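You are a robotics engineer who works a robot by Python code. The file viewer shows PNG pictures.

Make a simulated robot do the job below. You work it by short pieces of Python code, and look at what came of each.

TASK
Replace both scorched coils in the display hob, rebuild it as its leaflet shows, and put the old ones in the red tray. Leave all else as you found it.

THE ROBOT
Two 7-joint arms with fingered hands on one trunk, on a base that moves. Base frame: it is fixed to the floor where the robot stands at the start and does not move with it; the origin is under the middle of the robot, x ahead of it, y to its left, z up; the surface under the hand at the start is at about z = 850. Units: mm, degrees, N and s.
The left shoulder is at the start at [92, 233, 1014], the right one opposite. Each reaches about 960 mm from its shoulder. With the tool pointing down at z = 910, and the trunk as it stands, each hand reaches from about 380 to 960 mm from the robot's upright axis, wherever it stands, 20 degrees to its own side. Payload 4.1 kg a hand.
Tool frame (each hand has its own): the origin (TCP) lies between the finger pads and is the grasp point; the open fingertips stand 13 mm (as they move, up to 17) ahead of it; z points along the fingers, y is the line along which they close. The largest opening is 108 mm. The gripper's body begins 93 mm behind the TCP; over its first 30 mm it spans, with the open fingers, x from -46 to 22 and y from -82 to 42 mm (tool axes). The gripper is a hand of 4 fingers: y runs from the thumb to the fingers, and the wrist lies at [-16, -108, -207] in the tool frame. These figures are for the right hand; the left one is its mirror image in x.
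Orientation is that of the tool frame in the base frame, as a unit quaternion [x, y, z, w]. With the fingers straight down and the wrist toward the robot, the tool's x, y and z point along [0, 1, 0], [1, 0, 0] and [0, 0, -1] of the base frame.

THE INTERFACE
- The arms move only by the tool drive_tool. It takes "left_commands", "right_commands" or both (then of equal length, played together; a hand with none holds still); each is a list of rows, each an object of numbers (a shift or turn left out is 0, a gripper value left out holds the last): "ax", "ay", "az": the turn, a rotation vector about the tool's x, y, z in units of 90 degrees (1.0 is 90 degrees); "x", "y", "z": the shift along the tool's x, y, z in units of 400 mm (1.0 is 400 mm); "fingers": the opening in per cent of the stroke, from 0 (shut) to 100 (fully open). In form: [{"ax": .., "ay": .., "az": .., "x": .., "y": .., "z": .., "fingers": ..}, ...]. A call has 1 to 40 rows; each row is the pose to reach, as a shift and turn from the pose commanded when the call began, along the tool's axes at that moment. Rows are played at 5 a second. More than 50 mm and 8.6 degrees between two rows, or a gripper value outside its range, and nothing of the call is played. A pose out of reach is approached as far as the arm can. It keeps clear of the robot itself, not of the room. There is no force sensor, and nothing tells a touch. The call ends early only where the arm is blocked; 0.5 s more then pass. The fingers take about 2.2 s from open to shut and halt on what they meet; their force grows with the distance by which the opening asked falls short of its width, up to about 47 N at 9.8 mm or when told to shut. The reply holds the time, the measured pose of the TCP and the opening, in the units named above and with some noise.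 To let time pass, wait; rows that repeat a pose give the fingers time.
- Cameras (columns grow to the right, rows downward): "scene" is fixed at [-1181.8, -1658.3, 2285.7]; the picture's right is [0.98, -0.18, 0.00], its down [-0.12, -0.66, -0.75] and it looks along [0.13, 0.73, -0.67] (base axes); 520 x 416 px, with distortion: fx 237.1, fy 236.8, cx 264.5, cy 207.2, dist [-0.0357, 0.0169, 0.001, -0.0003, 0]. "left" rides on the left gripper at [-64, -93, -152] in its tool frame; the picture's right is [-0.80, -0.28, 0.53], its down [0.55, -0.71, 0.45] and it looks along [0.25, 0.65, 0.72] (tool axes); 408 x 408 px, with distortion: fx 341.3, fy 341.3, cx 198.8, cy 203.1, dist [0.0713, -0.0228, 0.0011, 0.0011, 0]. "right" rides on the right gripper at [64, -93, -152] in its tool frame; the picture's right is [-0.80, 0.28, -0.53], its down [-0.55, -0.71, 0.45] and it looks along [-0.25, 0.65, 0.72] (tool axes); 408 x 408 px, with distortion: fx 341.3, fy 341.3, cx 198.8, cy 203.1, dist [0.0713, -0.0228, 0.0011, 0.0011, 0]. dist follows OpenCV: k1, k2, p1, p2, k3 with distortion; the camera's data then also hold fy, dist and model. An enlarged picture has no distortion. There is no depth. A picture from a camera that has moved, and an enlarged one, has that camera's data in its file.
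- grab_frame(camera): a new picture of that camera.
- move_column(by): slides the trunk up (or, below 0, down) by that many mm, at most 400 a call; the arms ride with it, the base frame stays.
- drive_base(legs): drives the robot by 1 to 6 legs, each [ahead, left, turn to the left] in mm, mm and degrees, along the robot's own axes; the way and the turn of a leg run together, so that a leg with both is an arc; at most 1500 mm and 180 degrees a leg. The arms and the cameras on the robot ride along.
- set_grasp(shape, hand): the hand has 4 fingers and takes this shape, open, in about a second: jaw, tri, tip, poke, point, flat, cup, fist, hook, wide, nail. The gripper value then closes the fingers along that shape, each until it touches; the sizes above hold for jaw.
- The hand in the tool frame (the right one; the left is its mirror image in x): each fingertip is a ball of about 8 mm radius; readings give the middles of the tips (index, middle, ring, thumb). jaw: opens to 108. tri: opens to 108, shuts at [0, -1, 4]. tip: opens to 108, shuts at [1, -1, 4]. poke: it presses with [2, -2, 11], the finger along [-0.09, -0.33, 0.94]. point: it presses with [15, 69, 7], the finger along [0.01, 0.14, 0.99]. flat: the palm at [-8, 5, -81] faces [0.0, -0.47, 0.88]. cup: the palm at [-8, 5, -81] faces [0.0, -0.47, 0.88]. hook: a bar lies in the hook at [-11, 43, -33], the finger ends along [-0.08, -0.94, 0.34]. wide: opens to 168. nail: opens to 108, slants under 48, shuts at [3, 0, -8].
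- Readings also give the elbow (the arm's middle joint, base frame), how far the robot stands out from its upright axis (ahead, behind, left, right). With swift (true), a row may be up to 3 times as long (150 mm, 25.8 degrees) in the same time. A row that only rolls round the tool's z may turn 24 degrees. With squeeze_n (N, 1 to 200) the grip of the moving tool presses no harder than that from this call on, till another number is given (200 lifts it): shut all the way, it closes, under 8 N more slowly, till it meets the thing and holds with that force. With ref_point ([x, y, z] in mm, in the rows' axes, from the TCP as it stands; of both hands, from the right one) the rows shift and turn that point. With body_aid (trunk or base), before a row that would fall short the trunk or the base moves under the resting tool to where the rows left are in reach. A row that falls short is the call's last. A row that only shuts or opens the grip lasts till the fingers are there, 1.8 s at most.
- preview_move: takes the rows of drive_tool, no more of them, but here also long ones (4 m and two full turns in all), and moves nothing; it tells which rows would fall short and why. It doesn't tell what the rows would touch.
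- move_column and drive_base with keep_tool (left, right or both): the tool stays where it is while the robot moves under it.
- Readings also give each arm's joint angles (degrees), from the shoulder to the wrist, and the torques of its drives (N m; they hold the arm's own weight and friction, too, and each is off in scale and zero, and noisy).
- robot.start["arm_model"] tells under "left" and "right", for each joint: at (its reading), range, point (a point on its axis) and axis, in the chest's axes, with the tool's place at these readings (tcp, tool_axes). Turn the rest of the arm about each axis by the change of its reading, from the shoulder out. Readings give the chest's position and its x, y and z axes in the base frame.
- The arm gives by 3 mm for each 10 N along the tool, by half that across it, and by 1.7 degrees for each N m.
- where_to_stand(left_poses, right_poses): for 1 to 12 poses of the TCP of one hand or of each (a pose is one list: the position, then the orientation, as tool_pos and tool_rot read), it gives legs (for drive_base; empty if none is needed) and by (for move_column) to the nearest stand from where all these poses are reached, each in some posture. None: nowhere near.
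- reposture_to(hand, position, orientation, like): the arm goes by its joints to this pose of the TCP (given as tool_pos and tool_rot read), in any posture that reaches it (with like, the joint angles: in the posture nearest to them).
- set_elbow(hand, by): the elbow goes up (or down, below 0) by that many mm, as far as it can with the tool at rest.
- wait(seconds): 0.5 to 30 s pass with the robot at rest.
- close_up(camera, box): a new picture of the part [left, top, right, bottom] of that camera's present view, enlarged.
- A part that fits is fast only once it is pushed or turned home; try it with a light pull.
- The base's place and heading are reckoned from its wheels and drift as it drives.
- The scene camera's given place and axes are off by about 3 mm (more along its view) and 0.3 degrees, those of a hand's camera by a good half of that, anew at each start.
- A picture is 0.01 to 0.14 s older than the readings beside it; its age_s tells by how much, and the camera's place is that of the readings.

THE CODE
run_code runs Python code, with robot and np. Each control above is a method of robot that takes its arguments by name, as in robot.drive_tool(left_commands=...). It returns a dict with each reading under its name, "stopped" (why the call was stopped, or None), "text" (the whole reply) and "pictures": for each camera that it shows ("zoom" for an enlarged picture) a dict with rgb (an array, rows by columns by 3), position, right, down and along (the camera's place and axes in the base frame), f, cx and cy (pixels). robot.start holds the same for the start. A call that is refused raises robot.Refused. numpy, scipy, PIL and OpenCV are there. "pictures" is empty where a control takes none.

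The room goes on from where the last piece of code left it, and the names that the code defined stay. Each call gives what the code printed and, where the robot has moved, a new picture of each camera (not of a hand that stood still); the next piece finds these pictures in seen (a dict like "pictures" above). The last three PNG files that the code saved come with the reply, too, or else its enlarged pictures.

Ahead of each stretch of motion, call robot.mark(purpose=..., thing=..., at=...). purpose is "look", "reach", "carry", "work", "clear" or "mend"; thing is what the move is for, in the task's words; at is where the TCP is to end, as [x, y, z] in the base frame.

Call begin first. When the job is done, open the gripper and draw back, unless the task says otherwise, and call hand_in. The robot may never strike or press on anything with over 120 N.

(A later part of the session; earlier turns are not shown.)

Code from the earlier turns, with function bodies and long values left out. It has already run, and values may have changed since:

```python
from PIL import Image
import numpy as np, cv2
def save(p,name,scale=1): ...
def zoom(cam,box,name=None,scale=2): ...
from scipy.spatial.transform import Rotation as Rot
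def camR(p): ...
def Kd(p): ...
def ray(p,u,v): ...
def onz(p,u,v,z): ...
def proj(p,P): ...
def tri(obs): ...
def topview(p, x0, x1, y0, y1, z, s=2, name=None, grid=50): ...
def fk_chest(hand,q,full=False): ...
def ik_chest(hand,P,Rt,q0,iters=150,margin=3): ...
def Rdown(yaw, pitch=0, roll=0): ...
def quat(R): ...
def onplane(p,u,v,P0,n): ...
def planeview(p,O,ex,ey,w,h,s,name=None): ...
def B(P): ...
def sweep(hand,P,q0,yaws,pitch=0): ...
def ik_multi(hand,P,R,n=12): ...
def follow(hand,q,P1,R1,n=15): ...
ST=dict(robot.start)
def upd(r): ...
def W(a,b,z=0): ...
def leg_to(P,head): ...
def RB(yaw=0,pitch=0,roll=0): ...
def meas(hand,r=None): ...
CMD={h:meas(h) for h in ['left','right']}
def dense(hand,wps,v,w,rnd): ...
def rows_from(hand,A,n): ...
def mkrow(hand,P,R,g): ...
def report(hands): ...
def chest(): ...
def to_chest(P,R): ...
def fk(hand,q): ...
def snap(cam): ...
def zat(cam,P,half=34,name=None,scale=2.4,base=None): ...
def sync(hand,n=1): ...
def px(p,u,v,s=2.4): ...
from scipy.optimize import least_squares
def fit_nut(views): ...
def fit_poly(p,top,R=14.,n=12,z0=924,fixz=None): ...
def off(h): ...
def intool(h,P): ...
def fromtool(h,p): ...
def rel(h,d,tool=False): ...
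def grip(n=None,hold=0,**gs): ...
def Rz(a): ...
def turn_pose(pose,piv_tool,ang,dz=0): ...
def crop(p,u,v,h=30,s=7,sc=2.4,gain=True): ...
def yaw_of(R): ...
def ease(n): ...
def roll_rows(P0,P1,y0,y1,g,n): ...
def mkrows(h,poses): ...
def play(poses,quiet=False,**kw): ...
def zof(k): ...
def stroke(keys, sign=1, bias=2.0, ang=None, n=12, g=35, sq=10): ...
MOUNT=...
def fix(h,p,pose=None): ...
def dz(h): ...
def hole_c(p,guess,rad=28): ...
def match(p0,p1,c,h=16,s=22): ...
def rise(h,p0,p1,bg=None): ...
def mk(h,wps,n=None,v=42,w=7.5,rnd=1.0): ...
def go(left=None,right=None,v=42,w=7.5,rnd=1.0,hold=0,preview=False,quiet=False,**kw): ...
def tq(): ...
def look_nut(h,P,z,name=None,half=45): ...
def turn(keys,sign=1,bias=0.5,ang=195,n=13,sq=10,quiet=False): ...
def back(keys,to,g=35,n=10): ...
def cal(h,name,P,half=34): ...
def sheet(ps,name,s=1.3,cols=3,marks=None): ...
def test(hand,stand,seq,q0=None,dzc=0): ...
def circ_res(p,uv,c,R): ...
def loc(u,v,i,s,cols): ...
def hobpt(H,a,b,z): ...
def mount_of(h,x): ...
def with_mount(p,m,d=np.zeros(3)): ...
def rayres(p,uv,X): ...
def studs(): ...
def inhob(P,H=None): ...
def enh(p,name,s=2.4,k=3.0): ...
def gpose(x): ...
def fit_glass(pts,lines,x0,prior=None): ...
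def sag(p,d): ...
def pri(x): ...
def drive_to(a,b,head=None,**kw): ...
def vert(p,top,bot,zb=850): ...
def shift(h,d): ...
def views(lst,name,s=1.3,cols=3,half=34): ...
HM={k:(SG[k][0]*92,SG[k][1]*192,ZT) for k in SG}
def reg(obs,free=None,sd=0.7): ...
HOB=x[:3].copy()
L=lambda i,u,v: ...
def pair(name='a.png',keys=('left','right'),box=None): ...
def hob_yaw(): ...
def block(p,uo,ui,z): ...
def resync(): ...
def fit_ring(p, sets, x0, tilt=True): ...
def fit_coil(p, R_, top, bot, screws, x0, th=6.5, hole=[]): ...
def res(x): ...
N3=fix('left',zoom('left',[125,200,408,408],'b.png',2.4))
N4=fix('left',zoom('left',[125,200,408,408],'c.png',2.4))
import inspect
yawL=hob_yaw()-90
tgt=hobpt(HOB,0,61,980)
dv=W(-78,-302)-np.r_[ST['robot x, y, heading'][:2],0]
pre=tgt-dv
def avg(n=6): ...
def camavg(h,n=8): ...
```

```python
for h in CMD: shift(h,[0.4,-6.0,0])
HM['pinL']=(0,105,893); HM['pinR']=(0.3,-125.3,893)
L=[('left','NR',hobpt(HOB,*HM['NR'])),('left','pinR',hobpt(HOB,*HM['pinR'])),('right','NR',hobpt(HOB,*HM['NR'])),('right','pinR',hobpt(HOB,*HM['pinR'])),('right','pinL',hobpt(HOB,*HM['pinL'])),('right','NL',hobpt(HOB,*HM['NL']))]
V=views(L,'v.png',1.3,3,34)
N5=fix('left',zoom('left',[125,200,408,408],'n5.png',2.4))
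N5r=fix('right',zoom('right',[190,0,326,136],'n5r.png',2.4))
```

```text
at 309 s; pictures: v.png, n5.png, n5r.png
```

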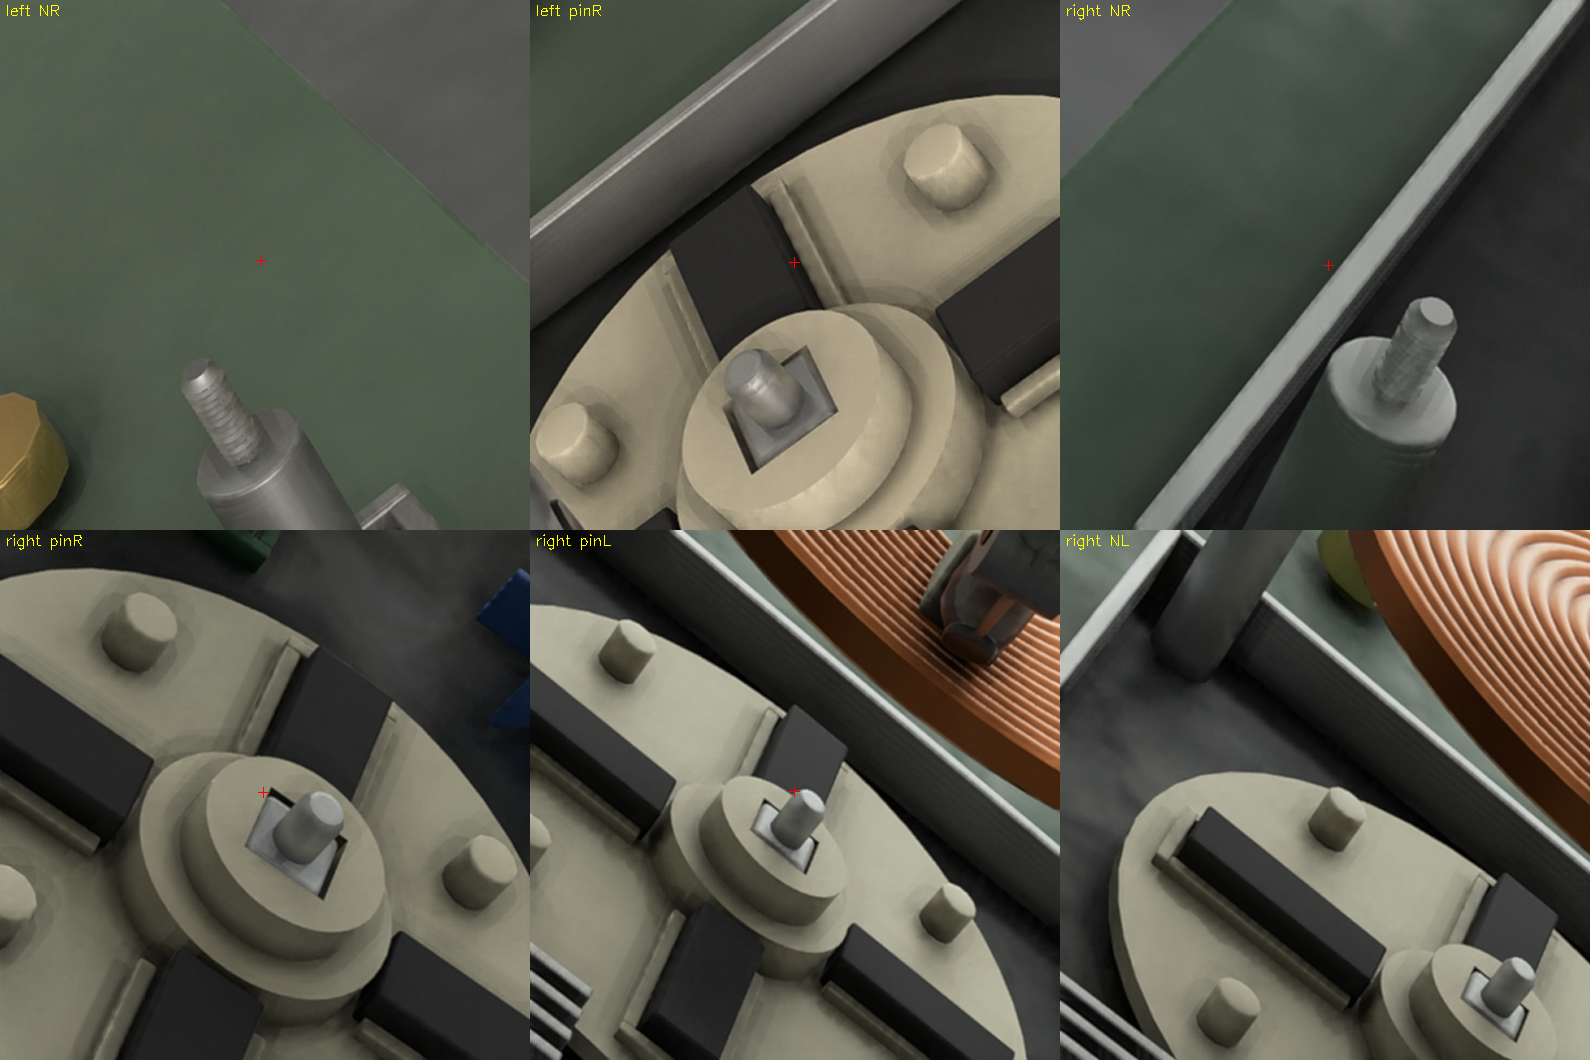

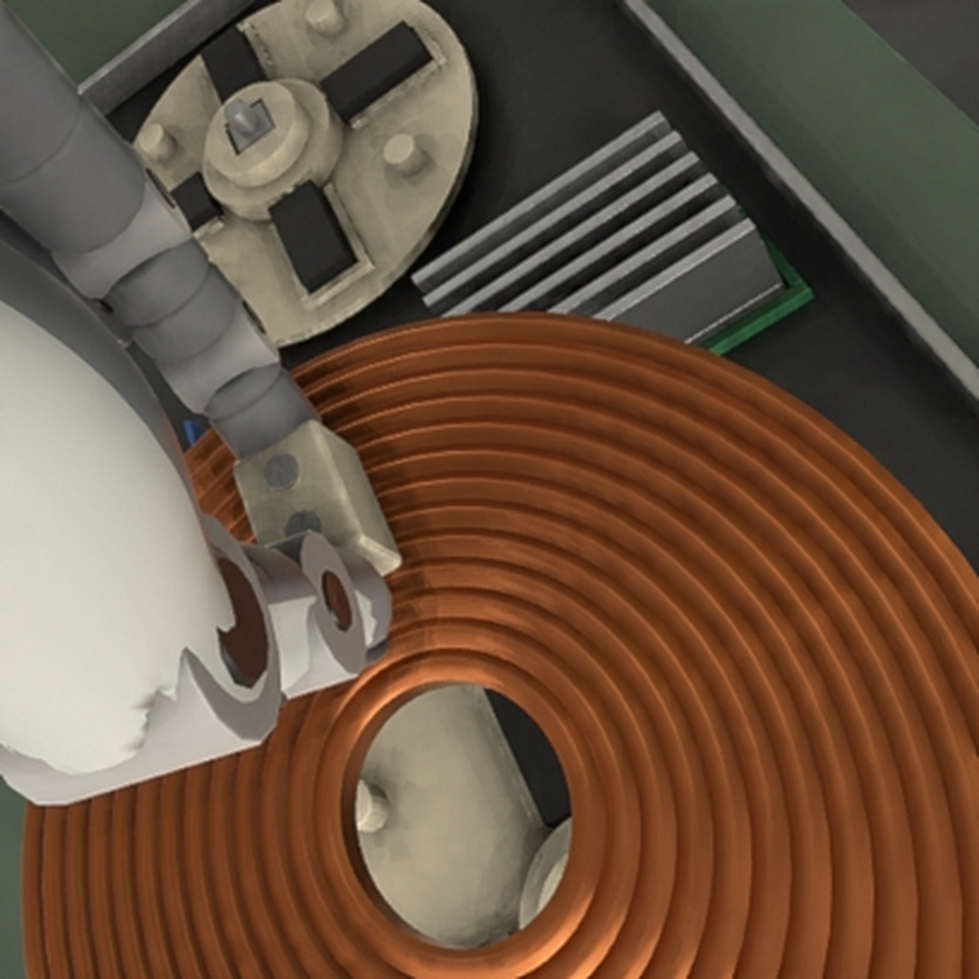

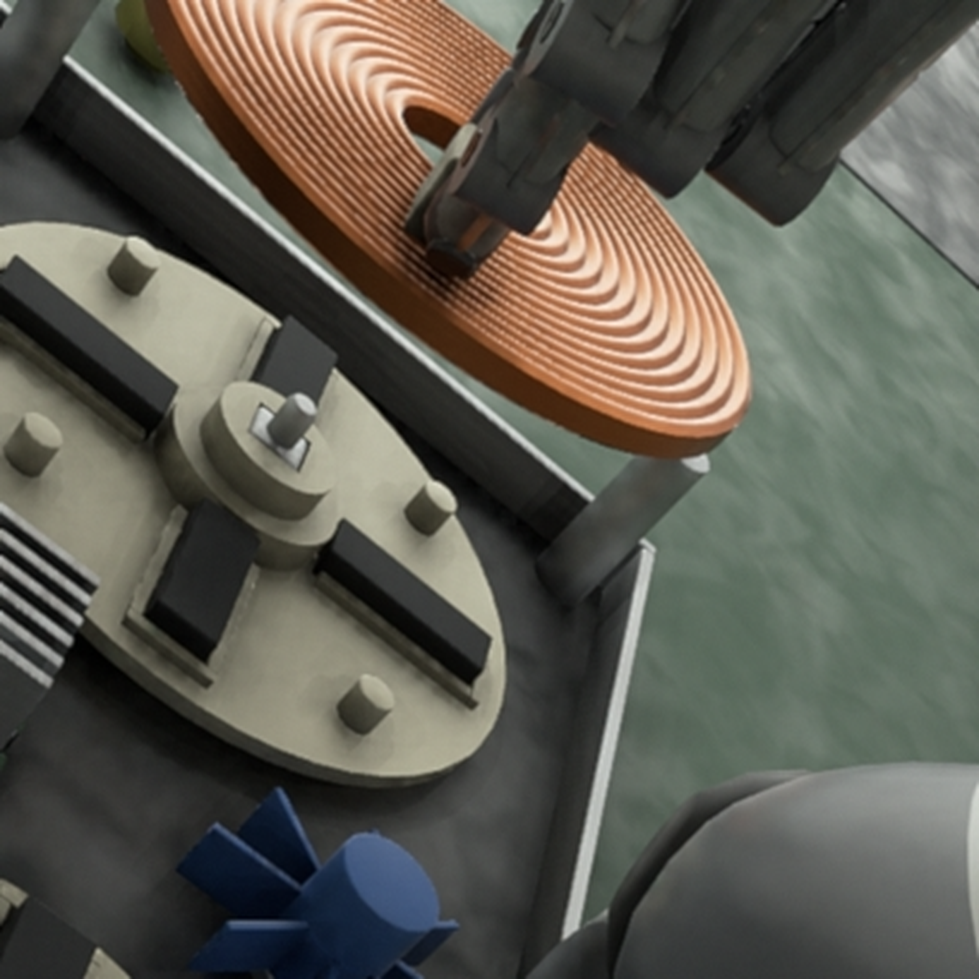

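```python
V[5]['name']='pinL'
uv=[(199,374),(747,370),(1434,312),(323,807),(811,799),(1522,967)]
obs=[(V[i],loc(*uv[i],i,1.3,3)) for i in range(6)]
x=reg(obs,sd=1.0)
print(tri([(V[0],*obs[0][1]),(V[2],*obs[2][1])]), tri([(V[1],*obs[1][1]),(V[3],*obs[3][1])]))
print(B(tri([(V[0],*obs[0][1]),(V[2],*obs[2][1])])[0]), B(tri([(V[1],*obs[1][1]),(V[3],*obs[3][1])])[0]))
save(N3,'n3.png',2.4); save(N4,'n4.png',2.4); save(N5,'n5.png',2.4)
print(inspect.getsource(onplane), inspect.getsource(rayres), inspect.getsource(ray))
```

```text
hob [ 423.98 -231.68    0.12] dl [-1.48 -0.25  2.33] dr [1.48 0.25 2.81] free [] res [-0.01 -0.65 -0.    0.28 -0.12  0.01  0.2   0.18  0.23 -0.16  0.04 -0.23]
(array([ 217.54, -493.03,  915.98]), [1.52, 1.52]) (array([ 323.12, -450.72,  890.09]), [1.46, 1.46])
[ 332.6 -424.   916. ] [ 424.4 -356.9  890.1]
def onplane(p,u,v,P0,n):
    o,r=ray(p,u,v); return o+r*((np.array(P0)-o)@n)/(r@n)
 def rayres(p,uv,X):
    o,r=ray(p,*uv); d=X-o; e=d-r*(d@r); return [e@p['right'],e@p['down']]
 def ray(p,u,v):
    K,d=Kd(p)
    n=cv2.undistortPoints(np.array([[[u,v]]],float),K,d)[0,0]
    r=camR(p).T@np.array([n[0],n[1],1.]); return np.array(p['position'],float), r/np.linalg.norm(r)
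at 309 s; pictures: n3.png, n4.png, n5.png
```

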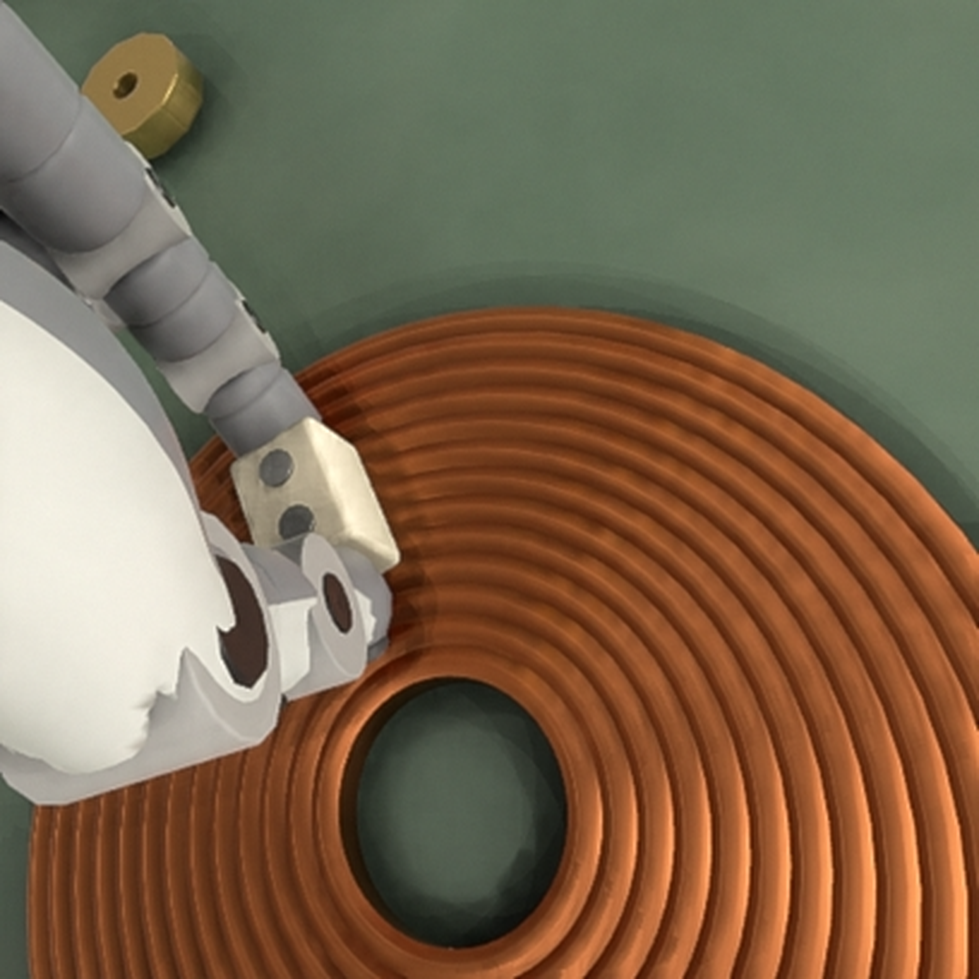

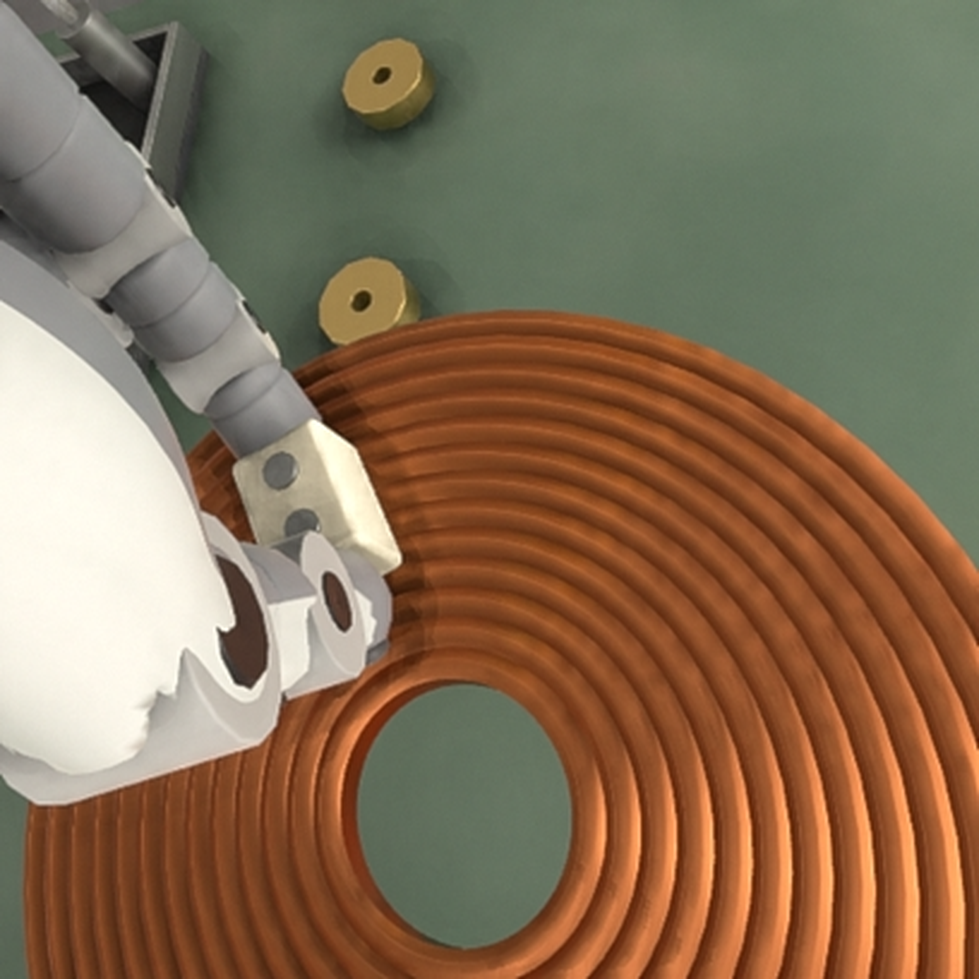

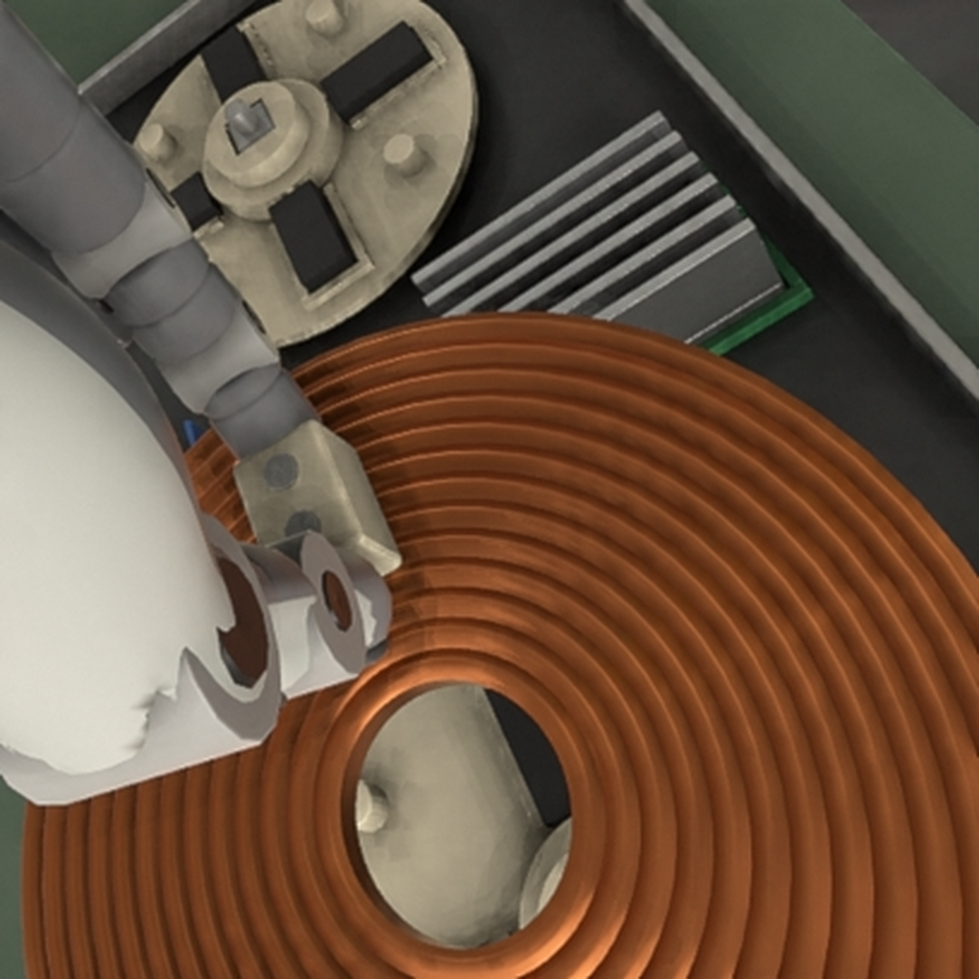

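```python
def copper_mask(p):
    im=cv2.GaussianBlur(p['rgb'].astype(np.float32),(0,0),0.7)
    r,g,b=im[...,0],im[...,1],im[...,2]
    return (r-g)/(r+g+8)
def edge_pts(p,seeds,thr=0.13,L=5):
    # seeds: (u,v,du,dv) in 2.4x px, direction from copper to background
    from scipy.ndimage import map_coordinates
    im=p['rgb'].astype(float); c=im[...,0]-im[...,1]; out=[]
    for u,v,du,dv in seeds:
        _,u0,v0=px(p,u,v); d=np.array([du,dv],float); d/=np.linalg.norm(d)
        t=np.linspace(-L,L,81); val=map_coordinates(c,[v0+t*d[1],u0+t*d[0]],order=1)
        gr=np.gradient(val); i=np.argmin(gr); lo=max(i-10,0); hi=min(i+11,81); w=np.clip(-gr[lo:hi],0,None); tt=(t[lo:hi]@w)/w.sum()
        out.append(((u0+tt*d[0]+0.5)*2.4-0.5,(v0+tt*d[1]+0.5)*2.4-0.5))
    return out
c0=np.array([460,815.])
outer=[(340,350),(400,323),(470,311),(540,309),(620,316),(700,340),(780,378),(860,434),(930,500),(970,550),(26,830),(23,880),(25,950)]
holeT=[(570,800),(563,755),(543,717),(503,688),(568,850),(548,900),(503,938)]
holeB=[(358,800),(365,755),(390,712),(362,860),(385,910),(420,938)]
def coilpts(p):
    so=[(u,v,u-c0[0],v-c0[1]) for u,v in outer]; st=[(u,v,c0[0]-u,c0[1]-v) for u,v in holeT]; sb=[(u,v,c0[0]-u,c0[1]-v) for u,v in holeB]
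    return edge_pts(p,so),edge_pts(p,st,L=4),edge_pts(p,sb,L=4)
def coil_in_tool(p,pts,screws,x0,Ro=73,dims=None,free_dims=False):
    P,R=p['pose']
    def res(x):
        d=x[6:] if free_dims else dims
        Rr=R@Rot.from_rotvec(np.radians(x[3:6])).as_matrix(); n=-Rr[:,2]; C=P+R@x[:3]; out=[]
        for rr,dz_,pp in ((d[0],-1.5,pts[0]),(d[1],-1.5,pts[1]),(d[1],-d[2],pts[2])):
            c=C+n*dz_
            for u in pp: out.append(np.linalg.norm(onplane(*px(p,*u),c,n)-c)-rr)
        for rr,u in screws: out+=rayres(p,px(p,*u)[1:],C+Rr@[0,rr,-14.5])
        if free_dims: out+=[(x[3])*5,(x[4])*5,(P+R@x[:3])[2]-857]
        return np.array(out)
    s=least_squares(res,np.r_[x0,[Ro,16.2,6.5]] if free_dims else x0); return s.x.round(2),s.fun.round(1)
x3,r3=coil_in_tool(N3,coilpts(N3),[(49,(276,467)),(39,(296,523))],[0,-45,13,0,0,0],free_dims=True); print(x3,r3)
DIM=x3[6:]
print(coil_in_tool(N3,coilpts(N3),[(49,(276,467)),(39,(296,523))],[0,-45,13,0,0,0],dims=DIM))
print(coil_in_tool(N4,coilpts(N4),[(49,(280,470)),(39,(302,526))],[0,-45,13,0,0,0],dims=DIM))
x5,r5=coil_in_tool(N5,coilpts(N5),[(49,(281,471)),(39,(303,528))],[0,-45,13,0,0,0],dims=DIM); print(x5,r5)
```

```text
[ -0.88 -44.05  12.99   0.01  -0.02  -0.11  73.85  16.85   5.29] [ 0.   0.1 -0.3  0.2 -0.   0.1  0.   0.1  0.1  0.1  0.1 -0.3 -0.2 -0.1 -0.2 -0.  -0.1 -0.1 -0.2 -0.2 -1.  -1.1  1.   0.7  0.9  0.3  0.2  0.3  0.2  0.3  0.  -0.1  0.2]
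(array([ -0.92, -44.25,  12.34,   0.48,  -0.45,   0.1 ]), array([ 0.1,  0.1, -0.3,  0.1, -0.1, -0.1, -0.2, -0. , -0. , -0. ,  0.3, -0.2, -0.2,  0.1, -0. ,  0.1,  0. ,  0.1, -0.2, -0.2, -1.1, -1.1,  1.1,  0.5,  0.7,  0.1,  0.2,  0.2,  0.1,  0.2]))
(array([ -0.44, -43.61,  16.28,  -2.77,   2.02,  -0.11]), array([ 0.1,  0. , -0.2,  0.1,  0. ,  0. , -0. , -0. , -0.1, -0. ,  0.1,  0.2,  0.1, -0.3, -0.3, -0.3, -0.3, -0.3, -0.2, -0. , -0.6, -0.5, -0.6, -0.6, -0.3, -0. ,  0.2,  0.3,  0.2,  0.4]))
[  0.05 -43.98  15.56  -2.83   1.68   1.06] [ 0.2 -0.  -0.1  0.1 -0.2 -0.1 -0.2 -0.1 -0.   0.  -0.   0.1 -0.2 -0.   0.1  0.2  0.   0.1  0.1 -0.3 -1.  -0.8  1.2  0.5  0.7  0.2  0.1  0.1 -0.   0.2]
at 309 s; pictures: none, as the robot has not moved
```

```python
HOB=np.array([425.0,-231.4,0.0]); STUD=studs()
shift('left',[0,0,0]); 
CT=np.array([-0.2,-43.9,15.7]); CR=Rot.from_rotvec(np.radians([-3.0,2.0,0.3])).as_matrix()
def coil_pose(C,yaw,CT=None,CR=None):
    R=RB(yaw)@CR.T; return C-R@CT,R
yawL=hob_yaw()-90
hubL=hobpt(HOB,0,105,883)
Pn,Rn=coil_pose(hubL+[0,0,25],yawL,CT,CR); print(B(Pn),yawL)
# overlay check with the side view
def circle(C,n,r,k=90):
    u=np.cross(n,[1,0,0]);u/=np.linalg.norm(u);v=np.cross(n,u);t=np.linspace(0,2*np.pi,k)
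    return C+r*(np.outer(np.cos(t),u)+np.outer(np.sin(t),v))
def overlay(p,curves,name,s=2.4,col=(0,255,255)):
    im=cv2.resize(p['rgb'],None,fx=s,fy=s,interpolation=cv2.INTER_CUBIC)
    for c in curves:
        for u,v in (proj(p,c)+0.5)*s-0.5: cv2.circle(im,(int(round(u)),int(round(v))),1,col,-1)
    Image.fromarray(im).save(name)
P,R=CMD['left']; C=P+R@CT; n=-(R@CR)[:,2]
overlay(sag(N5r,x[6:9]-x[3:6]),[circle(C-n*1.5,n,73.8),circle(C-n*6.5,n,73.8),circle(C-n*1.5,n,16.8,30)],'o.png')
go(left=[(Pn,Rn,None)],preview=True)
```

```text
[ 425.9 -171.1  921.4] -89.6
4 rows; every row is in reach
at 309 s; pictures: scene, o.png
```

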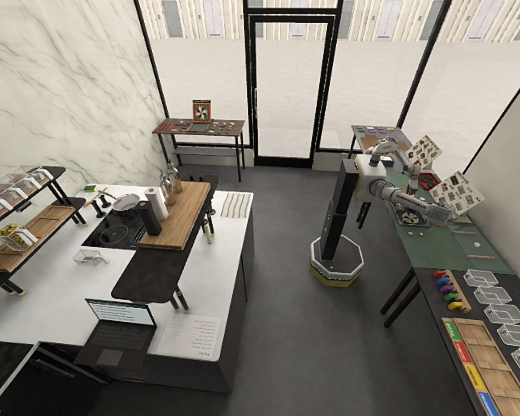

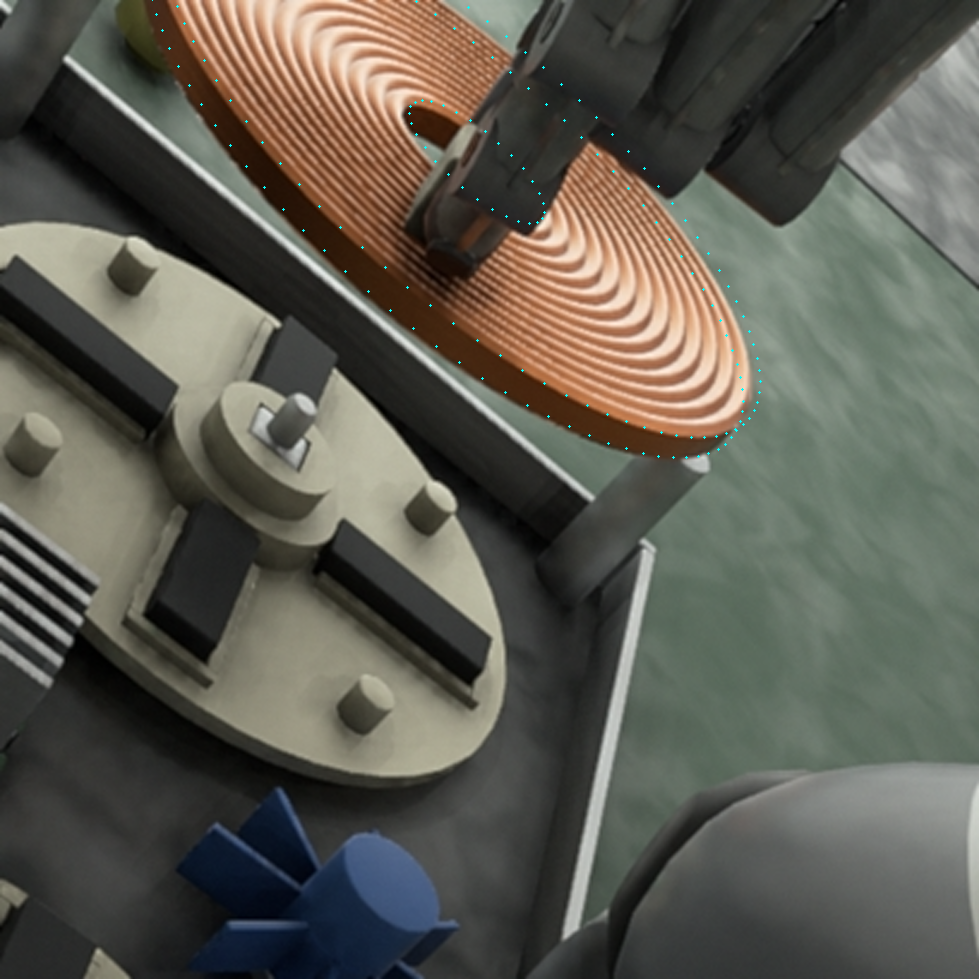

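```python
Pn,Rn=coil_pose(hubL+[0,0,14],yawL,CT,CR)
go(left=[(Pn+[0,0,25],Rn,None,25),(Pn,Rn,None,12)])
N6=fix('left',zoom('left',[125,200,408,408],'n6.png',2.4))
N6h=fix('left',zoom('left',[205,308,305,408],'n6h.png',2.4))
N6r=fix('right',zoom('right',[160,0,296,136],'n6r.png',2.4))
```

```text
left B [ 425.8 -171.2  910.3] meas-cmd [-0.19 -0.14 -0.06] rot [-0.22  0.25 -0.01] w 14.9 q [66, 63, -82, 124, 90, -42, -21]
at 311 s; pictures: scene, left, n6.png, n6h.png, n6r.png
```

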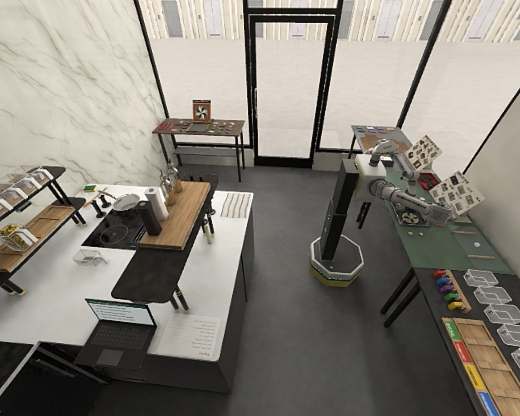

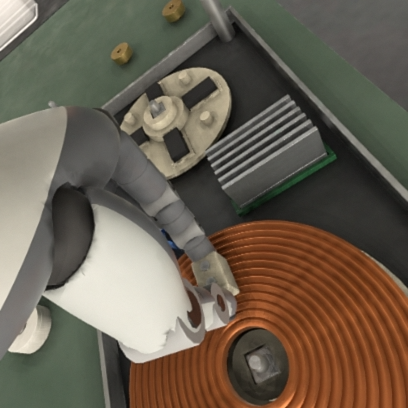

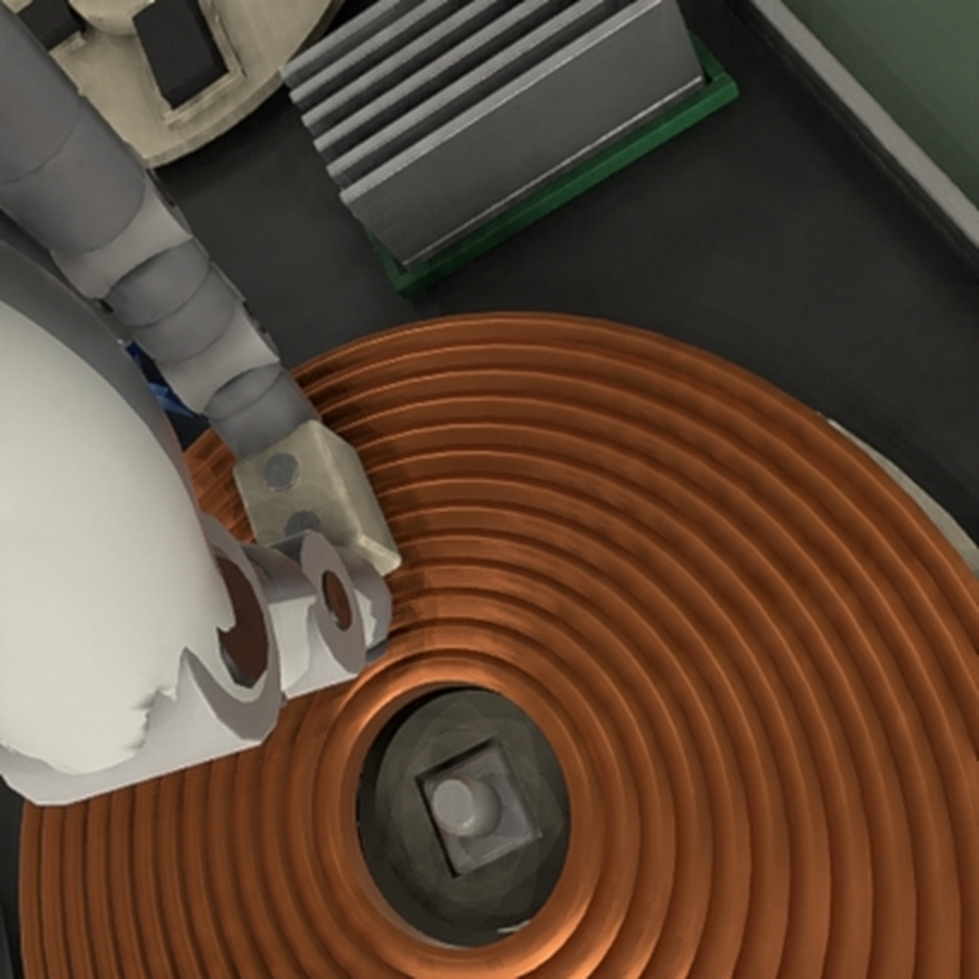

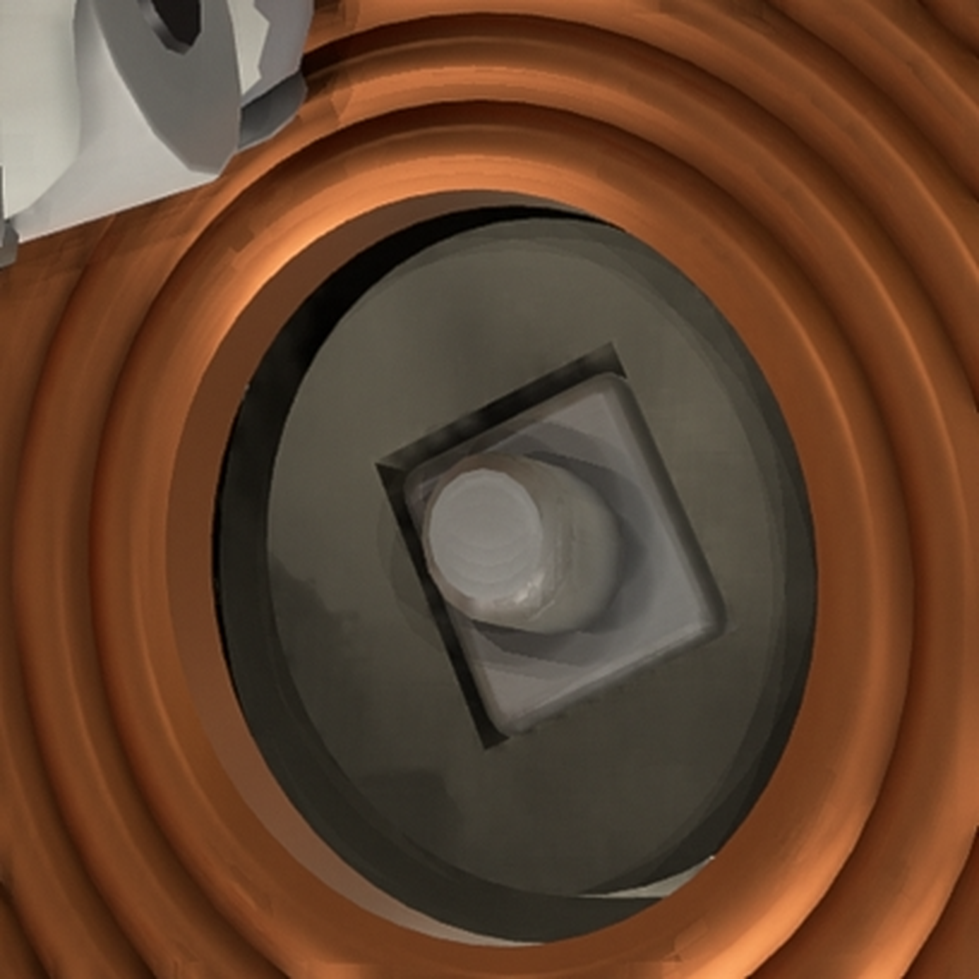

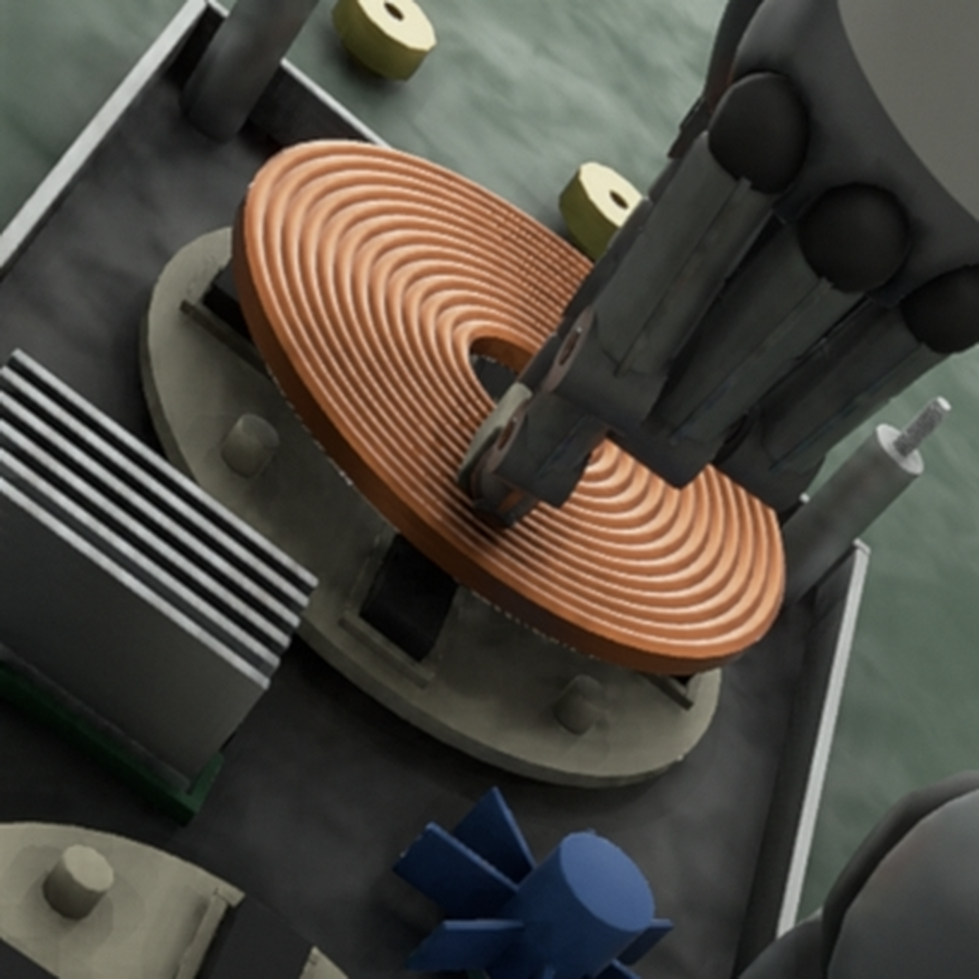

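```python
def fitc(p,pts,z=None,r=None):
    def res(x):
        zz=z if z is not None else x[2]; rr=r if r is not None else x[2]
        return [np.linalg.norm(onz(*px(p,*u),zz)[:2]-x[:2])-rr for u in pts]
    c=np.mean([onz(*px(p,*u),z or 885) for u in pts],0)
    s=least_squares(res,[c[0],c[1],15 if z is not None else 885]); 
    C=np.r_[s.x[:2],z if z is not None else s.x[2]]
    print(B(C),'r',round(r or s.x[2],2),'res',np.abs(s.fun).max().round(2)); return C
hubp=[(267,540),(275,450),(310,365),(380,277),(460,230),(540,217),(600,225),(290,680),(340,780),(420,855),(520,893),(580,895)]
hb=[(213,570),(222,460),(250,380),(310,295),(400,230),(490,205),(225,680),(270,780),(350,870),(450,925),(530,942)]
ht=[(166,540),(180,420),(240,310),(330,230),(420,195),(490,190),(180,680),(240,810),(330,895),(430,938),(818,580),(805,470),(760,360),(690,275),(620,225),(805,690),(760,795),(680,885),(600,932)]
print('aim',B(hubL))
Ch=fitc(N6h,hubp,z=884); fitc(N6h,hubp,r=15)
Ct=fitc(N6h,ht,z=895.5); fitc(N6h,ht,r=16.5)
Cb=fitc(N6h,hb,z=890.5)
print('pin',B(onz(*px(N6h,484,536),893)))
print(coil_in_tool(N6,coilpts(N6),[(49,(281,471)),(39,(303,528))],[0,-45,13,0,0,0],dims=DIM)[0])
```

```text
aim [ 425.  -126.4  883. ]
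[ 425.1 -127.6  884. ] r 15.89 res 0.22
[ 421.9 -125.5  894.2] r 15 res 0.21
[ 425.1 -126.4  895.5] r 16.81 res 0.23
[ 424.  -125.7  898.6] r 16.5 res 0.23
[ 425.  -126.4  890.5] r 16.59 res 0.17
pin [ 425.2 -127.3  893. ]
[ -0.29 -43.68  16.07  -3.2    2.54   0.17]
at 311 s; pictures: none, as the robot has not moved
```

```python
L=[('left','FR',hobpt(HOB,*HM['FR'])),('left','pinR',hobpt(HOB,*HM['pinR'])),('right','FL',hobpt(HOB,*HM['FL'])),('right','pinR',hobpt(HOB,*HM['pinR'])),('right','NR',hobpt(HOB,*HM['NR'])),('left','NR',hobpt(HOB,*HM['NR']))]
V2=views(L,'v.png',1.3,3,34)
```

```text
at 311 s; pictures: v.png
```

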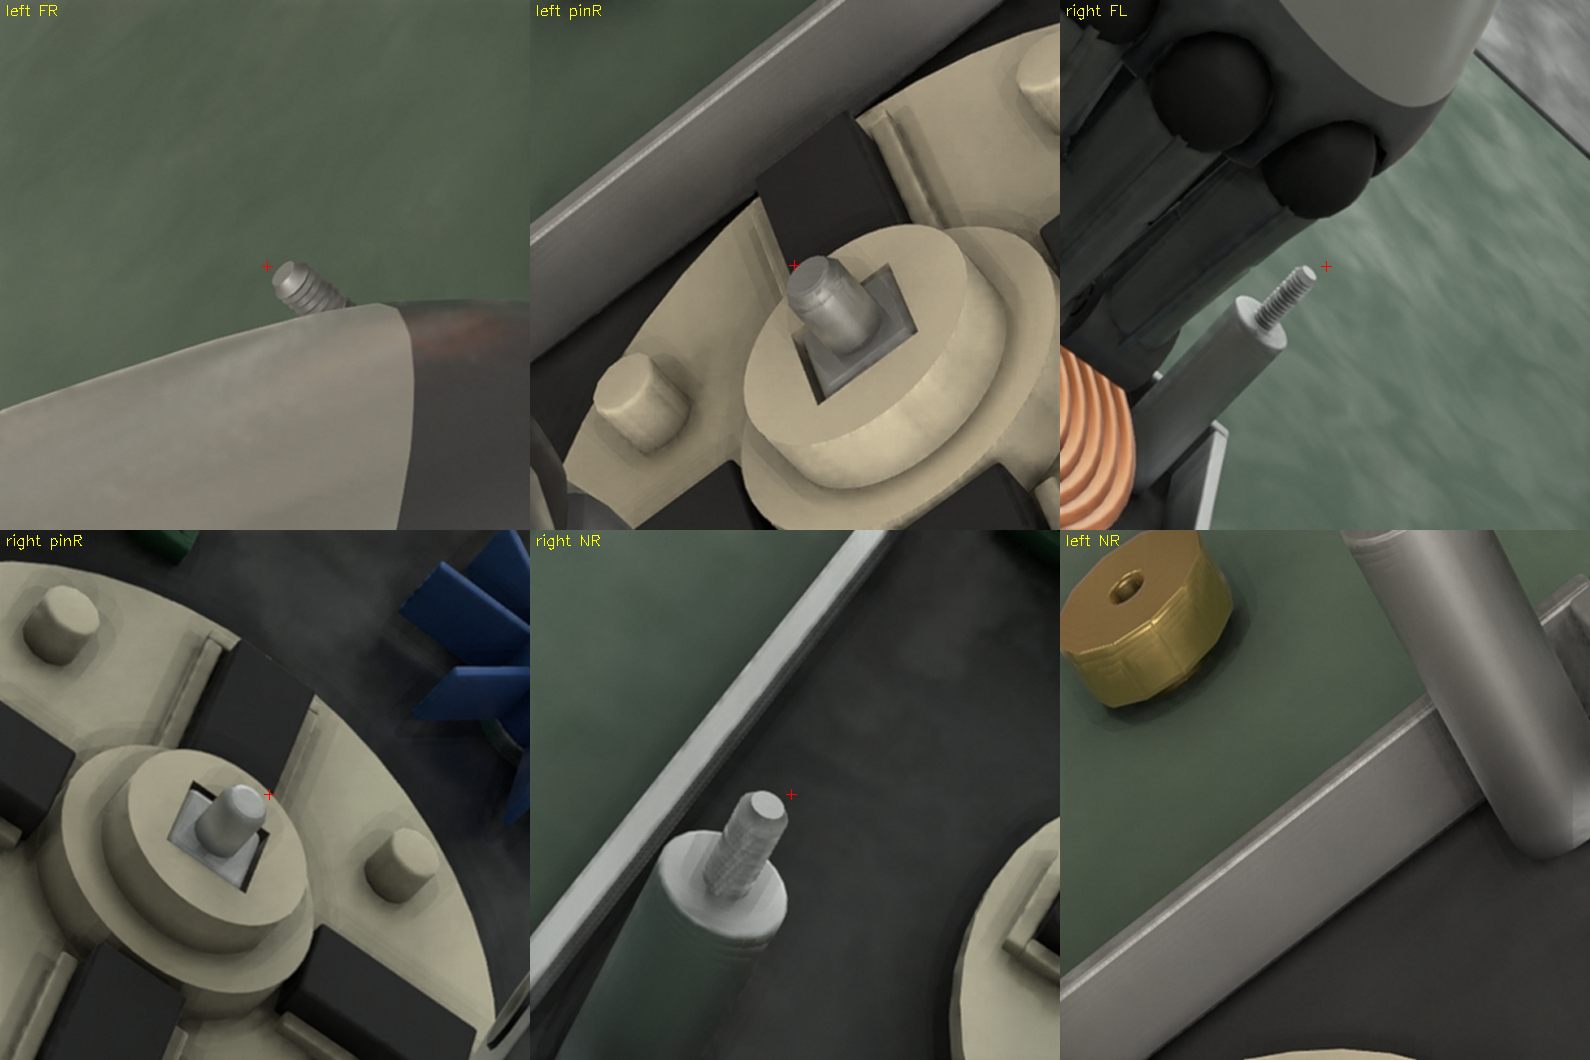

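```python
def sag2(p,d,rv):
    q=dict(p); Rr=Rot.from_rotvec(np.radians(rv)).as_matrix(); P0=p['pose'][0]
    q['position']=P0+d+Rr@(p['position']-P0)
    for k in ('right','down','along'): q[k]=Rr@p[k]
    return q
def reg1(obs,rv0=(0,0,0),sr=0.25,sz=5):
    # one hand: hob a,b,heading, dz of the hand, small turn of the hand
    def res(x):
        out=[]
        for p,uv in obs: out+=[e/0.3 for e in rayres(sag2(p,np.array([0,0,x[3]]),x[4:7]),uv,hobpt(x[:3],*HM[p['name']]))]
        return np.r_[out,(x[4:7]-rv0)/sr,x[3]/sz]
    s=least_squares(res,np.r_[HOB,0,rv0]); cov=np.linalg.inv(s.jac.T@s.jac)
    print('hob',s.x[:3].round(2),'dz',s.x[3].round(2),'+-',np.sqrt(cov[3,3]).round(2),'rv',s.x[4:].round(2),'res',(s.fun[:-4]*0.3).round(2)); return s.x
N6h['name']='pinL'
oL=[obs[0],obs[1],(V2[0],loc(283,275,0,1.3,3)),(V2[1],loc(812,272,1,1.3,3)),(N6h,px(N6h,484,536)[1:])]
xl=reg1(oL); xl=reg1(oL,rv0=(-0.2,0.25,0))
oR=[obs[2],obs[3],obs[4],obs[5],(V2[2],loc(1307,272,2,1.3,3)),(V2[3],loc(248,799,3,1.3,3)),(V2[4],loc(768,805,4,1.3,3))]
xr=reg1(oR)
print(N3['pose'][0][2], DIM)
```

```text
hob [ 425.55 -232.99   -0.01] dz 2.69 +- 0.99 rv [-0.1   0.33  0.08] res [ 0.45 -0.3  -0.07 -0.21  0.19 -0.07 -0.76  0.67  0.21 -0.15]
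hob [ 425.32 -232.88    0.04] dz 1.91 +- 0.99 rv [-0.25  0.42  0.08] res [ 0.52 -0.22 -0.09 -0.16  0.15 -0.07 -0.78  0.57  0.21 -0.18]
hob [ 422.85 -231.47    0.08] dz 3.31 +- 1.16 rv [ 0.02 -0.03 -0.  ] res [ 0.13 -0.08  0.2   0.12  0.2   0.13  0.01  0.06 -0.14 -0.22 -0.25  0.13 -0.15 -0.14]
870.2000000000002 [73.85 16.85  5.29]
at 311 s; pictures: none, as the robot has not moved
```

```python
shift('left',[0,0,2.3]); shift('right',[0,0,2.8]); shift('right',W(2.3,-1.4,0))
HOB=np.array([425.6,-233.0,0.03]); STUD=studs()
hubL=W(425.7,-128.0,883)
CT=np.array([-0.25,-43.9,15.8])
P0,Rn=CMD['left']
d=hubL-np.r_[Cb[:2],883]
Ps=np.r_[P0[:2]+d[:2],P0[2]-16.3]   # seated
print(B(Ps))
go(left=[(Ps+[0,0,11],Rn,None,6),(Ps+[0,0,3.5],Rn,None,3)])
tq()
N7h=fix('left',zoom('left',[205,308,305,408],'n7h.png',2.4))
N7r=fix('right',zoom('right',[160,0,296,136],'n7r.png',2.4))
```

```text
[ 426.7 -172.7  896.4]
left B [ 425.5 -173.8  898.7] meas-cmd [-1.39 -0.8  -1.16] rot [-0.22  0.25 -0.13] w 14.4 q [65, 62, -83, 123, 88, -42, -21]
left [15.39, 4.98, 9.64, 3.3, -0.33, 1.28, 0.15]
right [15.0, 4.41, 7.67, -1.86, -0.56, 0.37, 0.08]
at 313 s; pictures: scene, left, n7h.png, n7r.png
```

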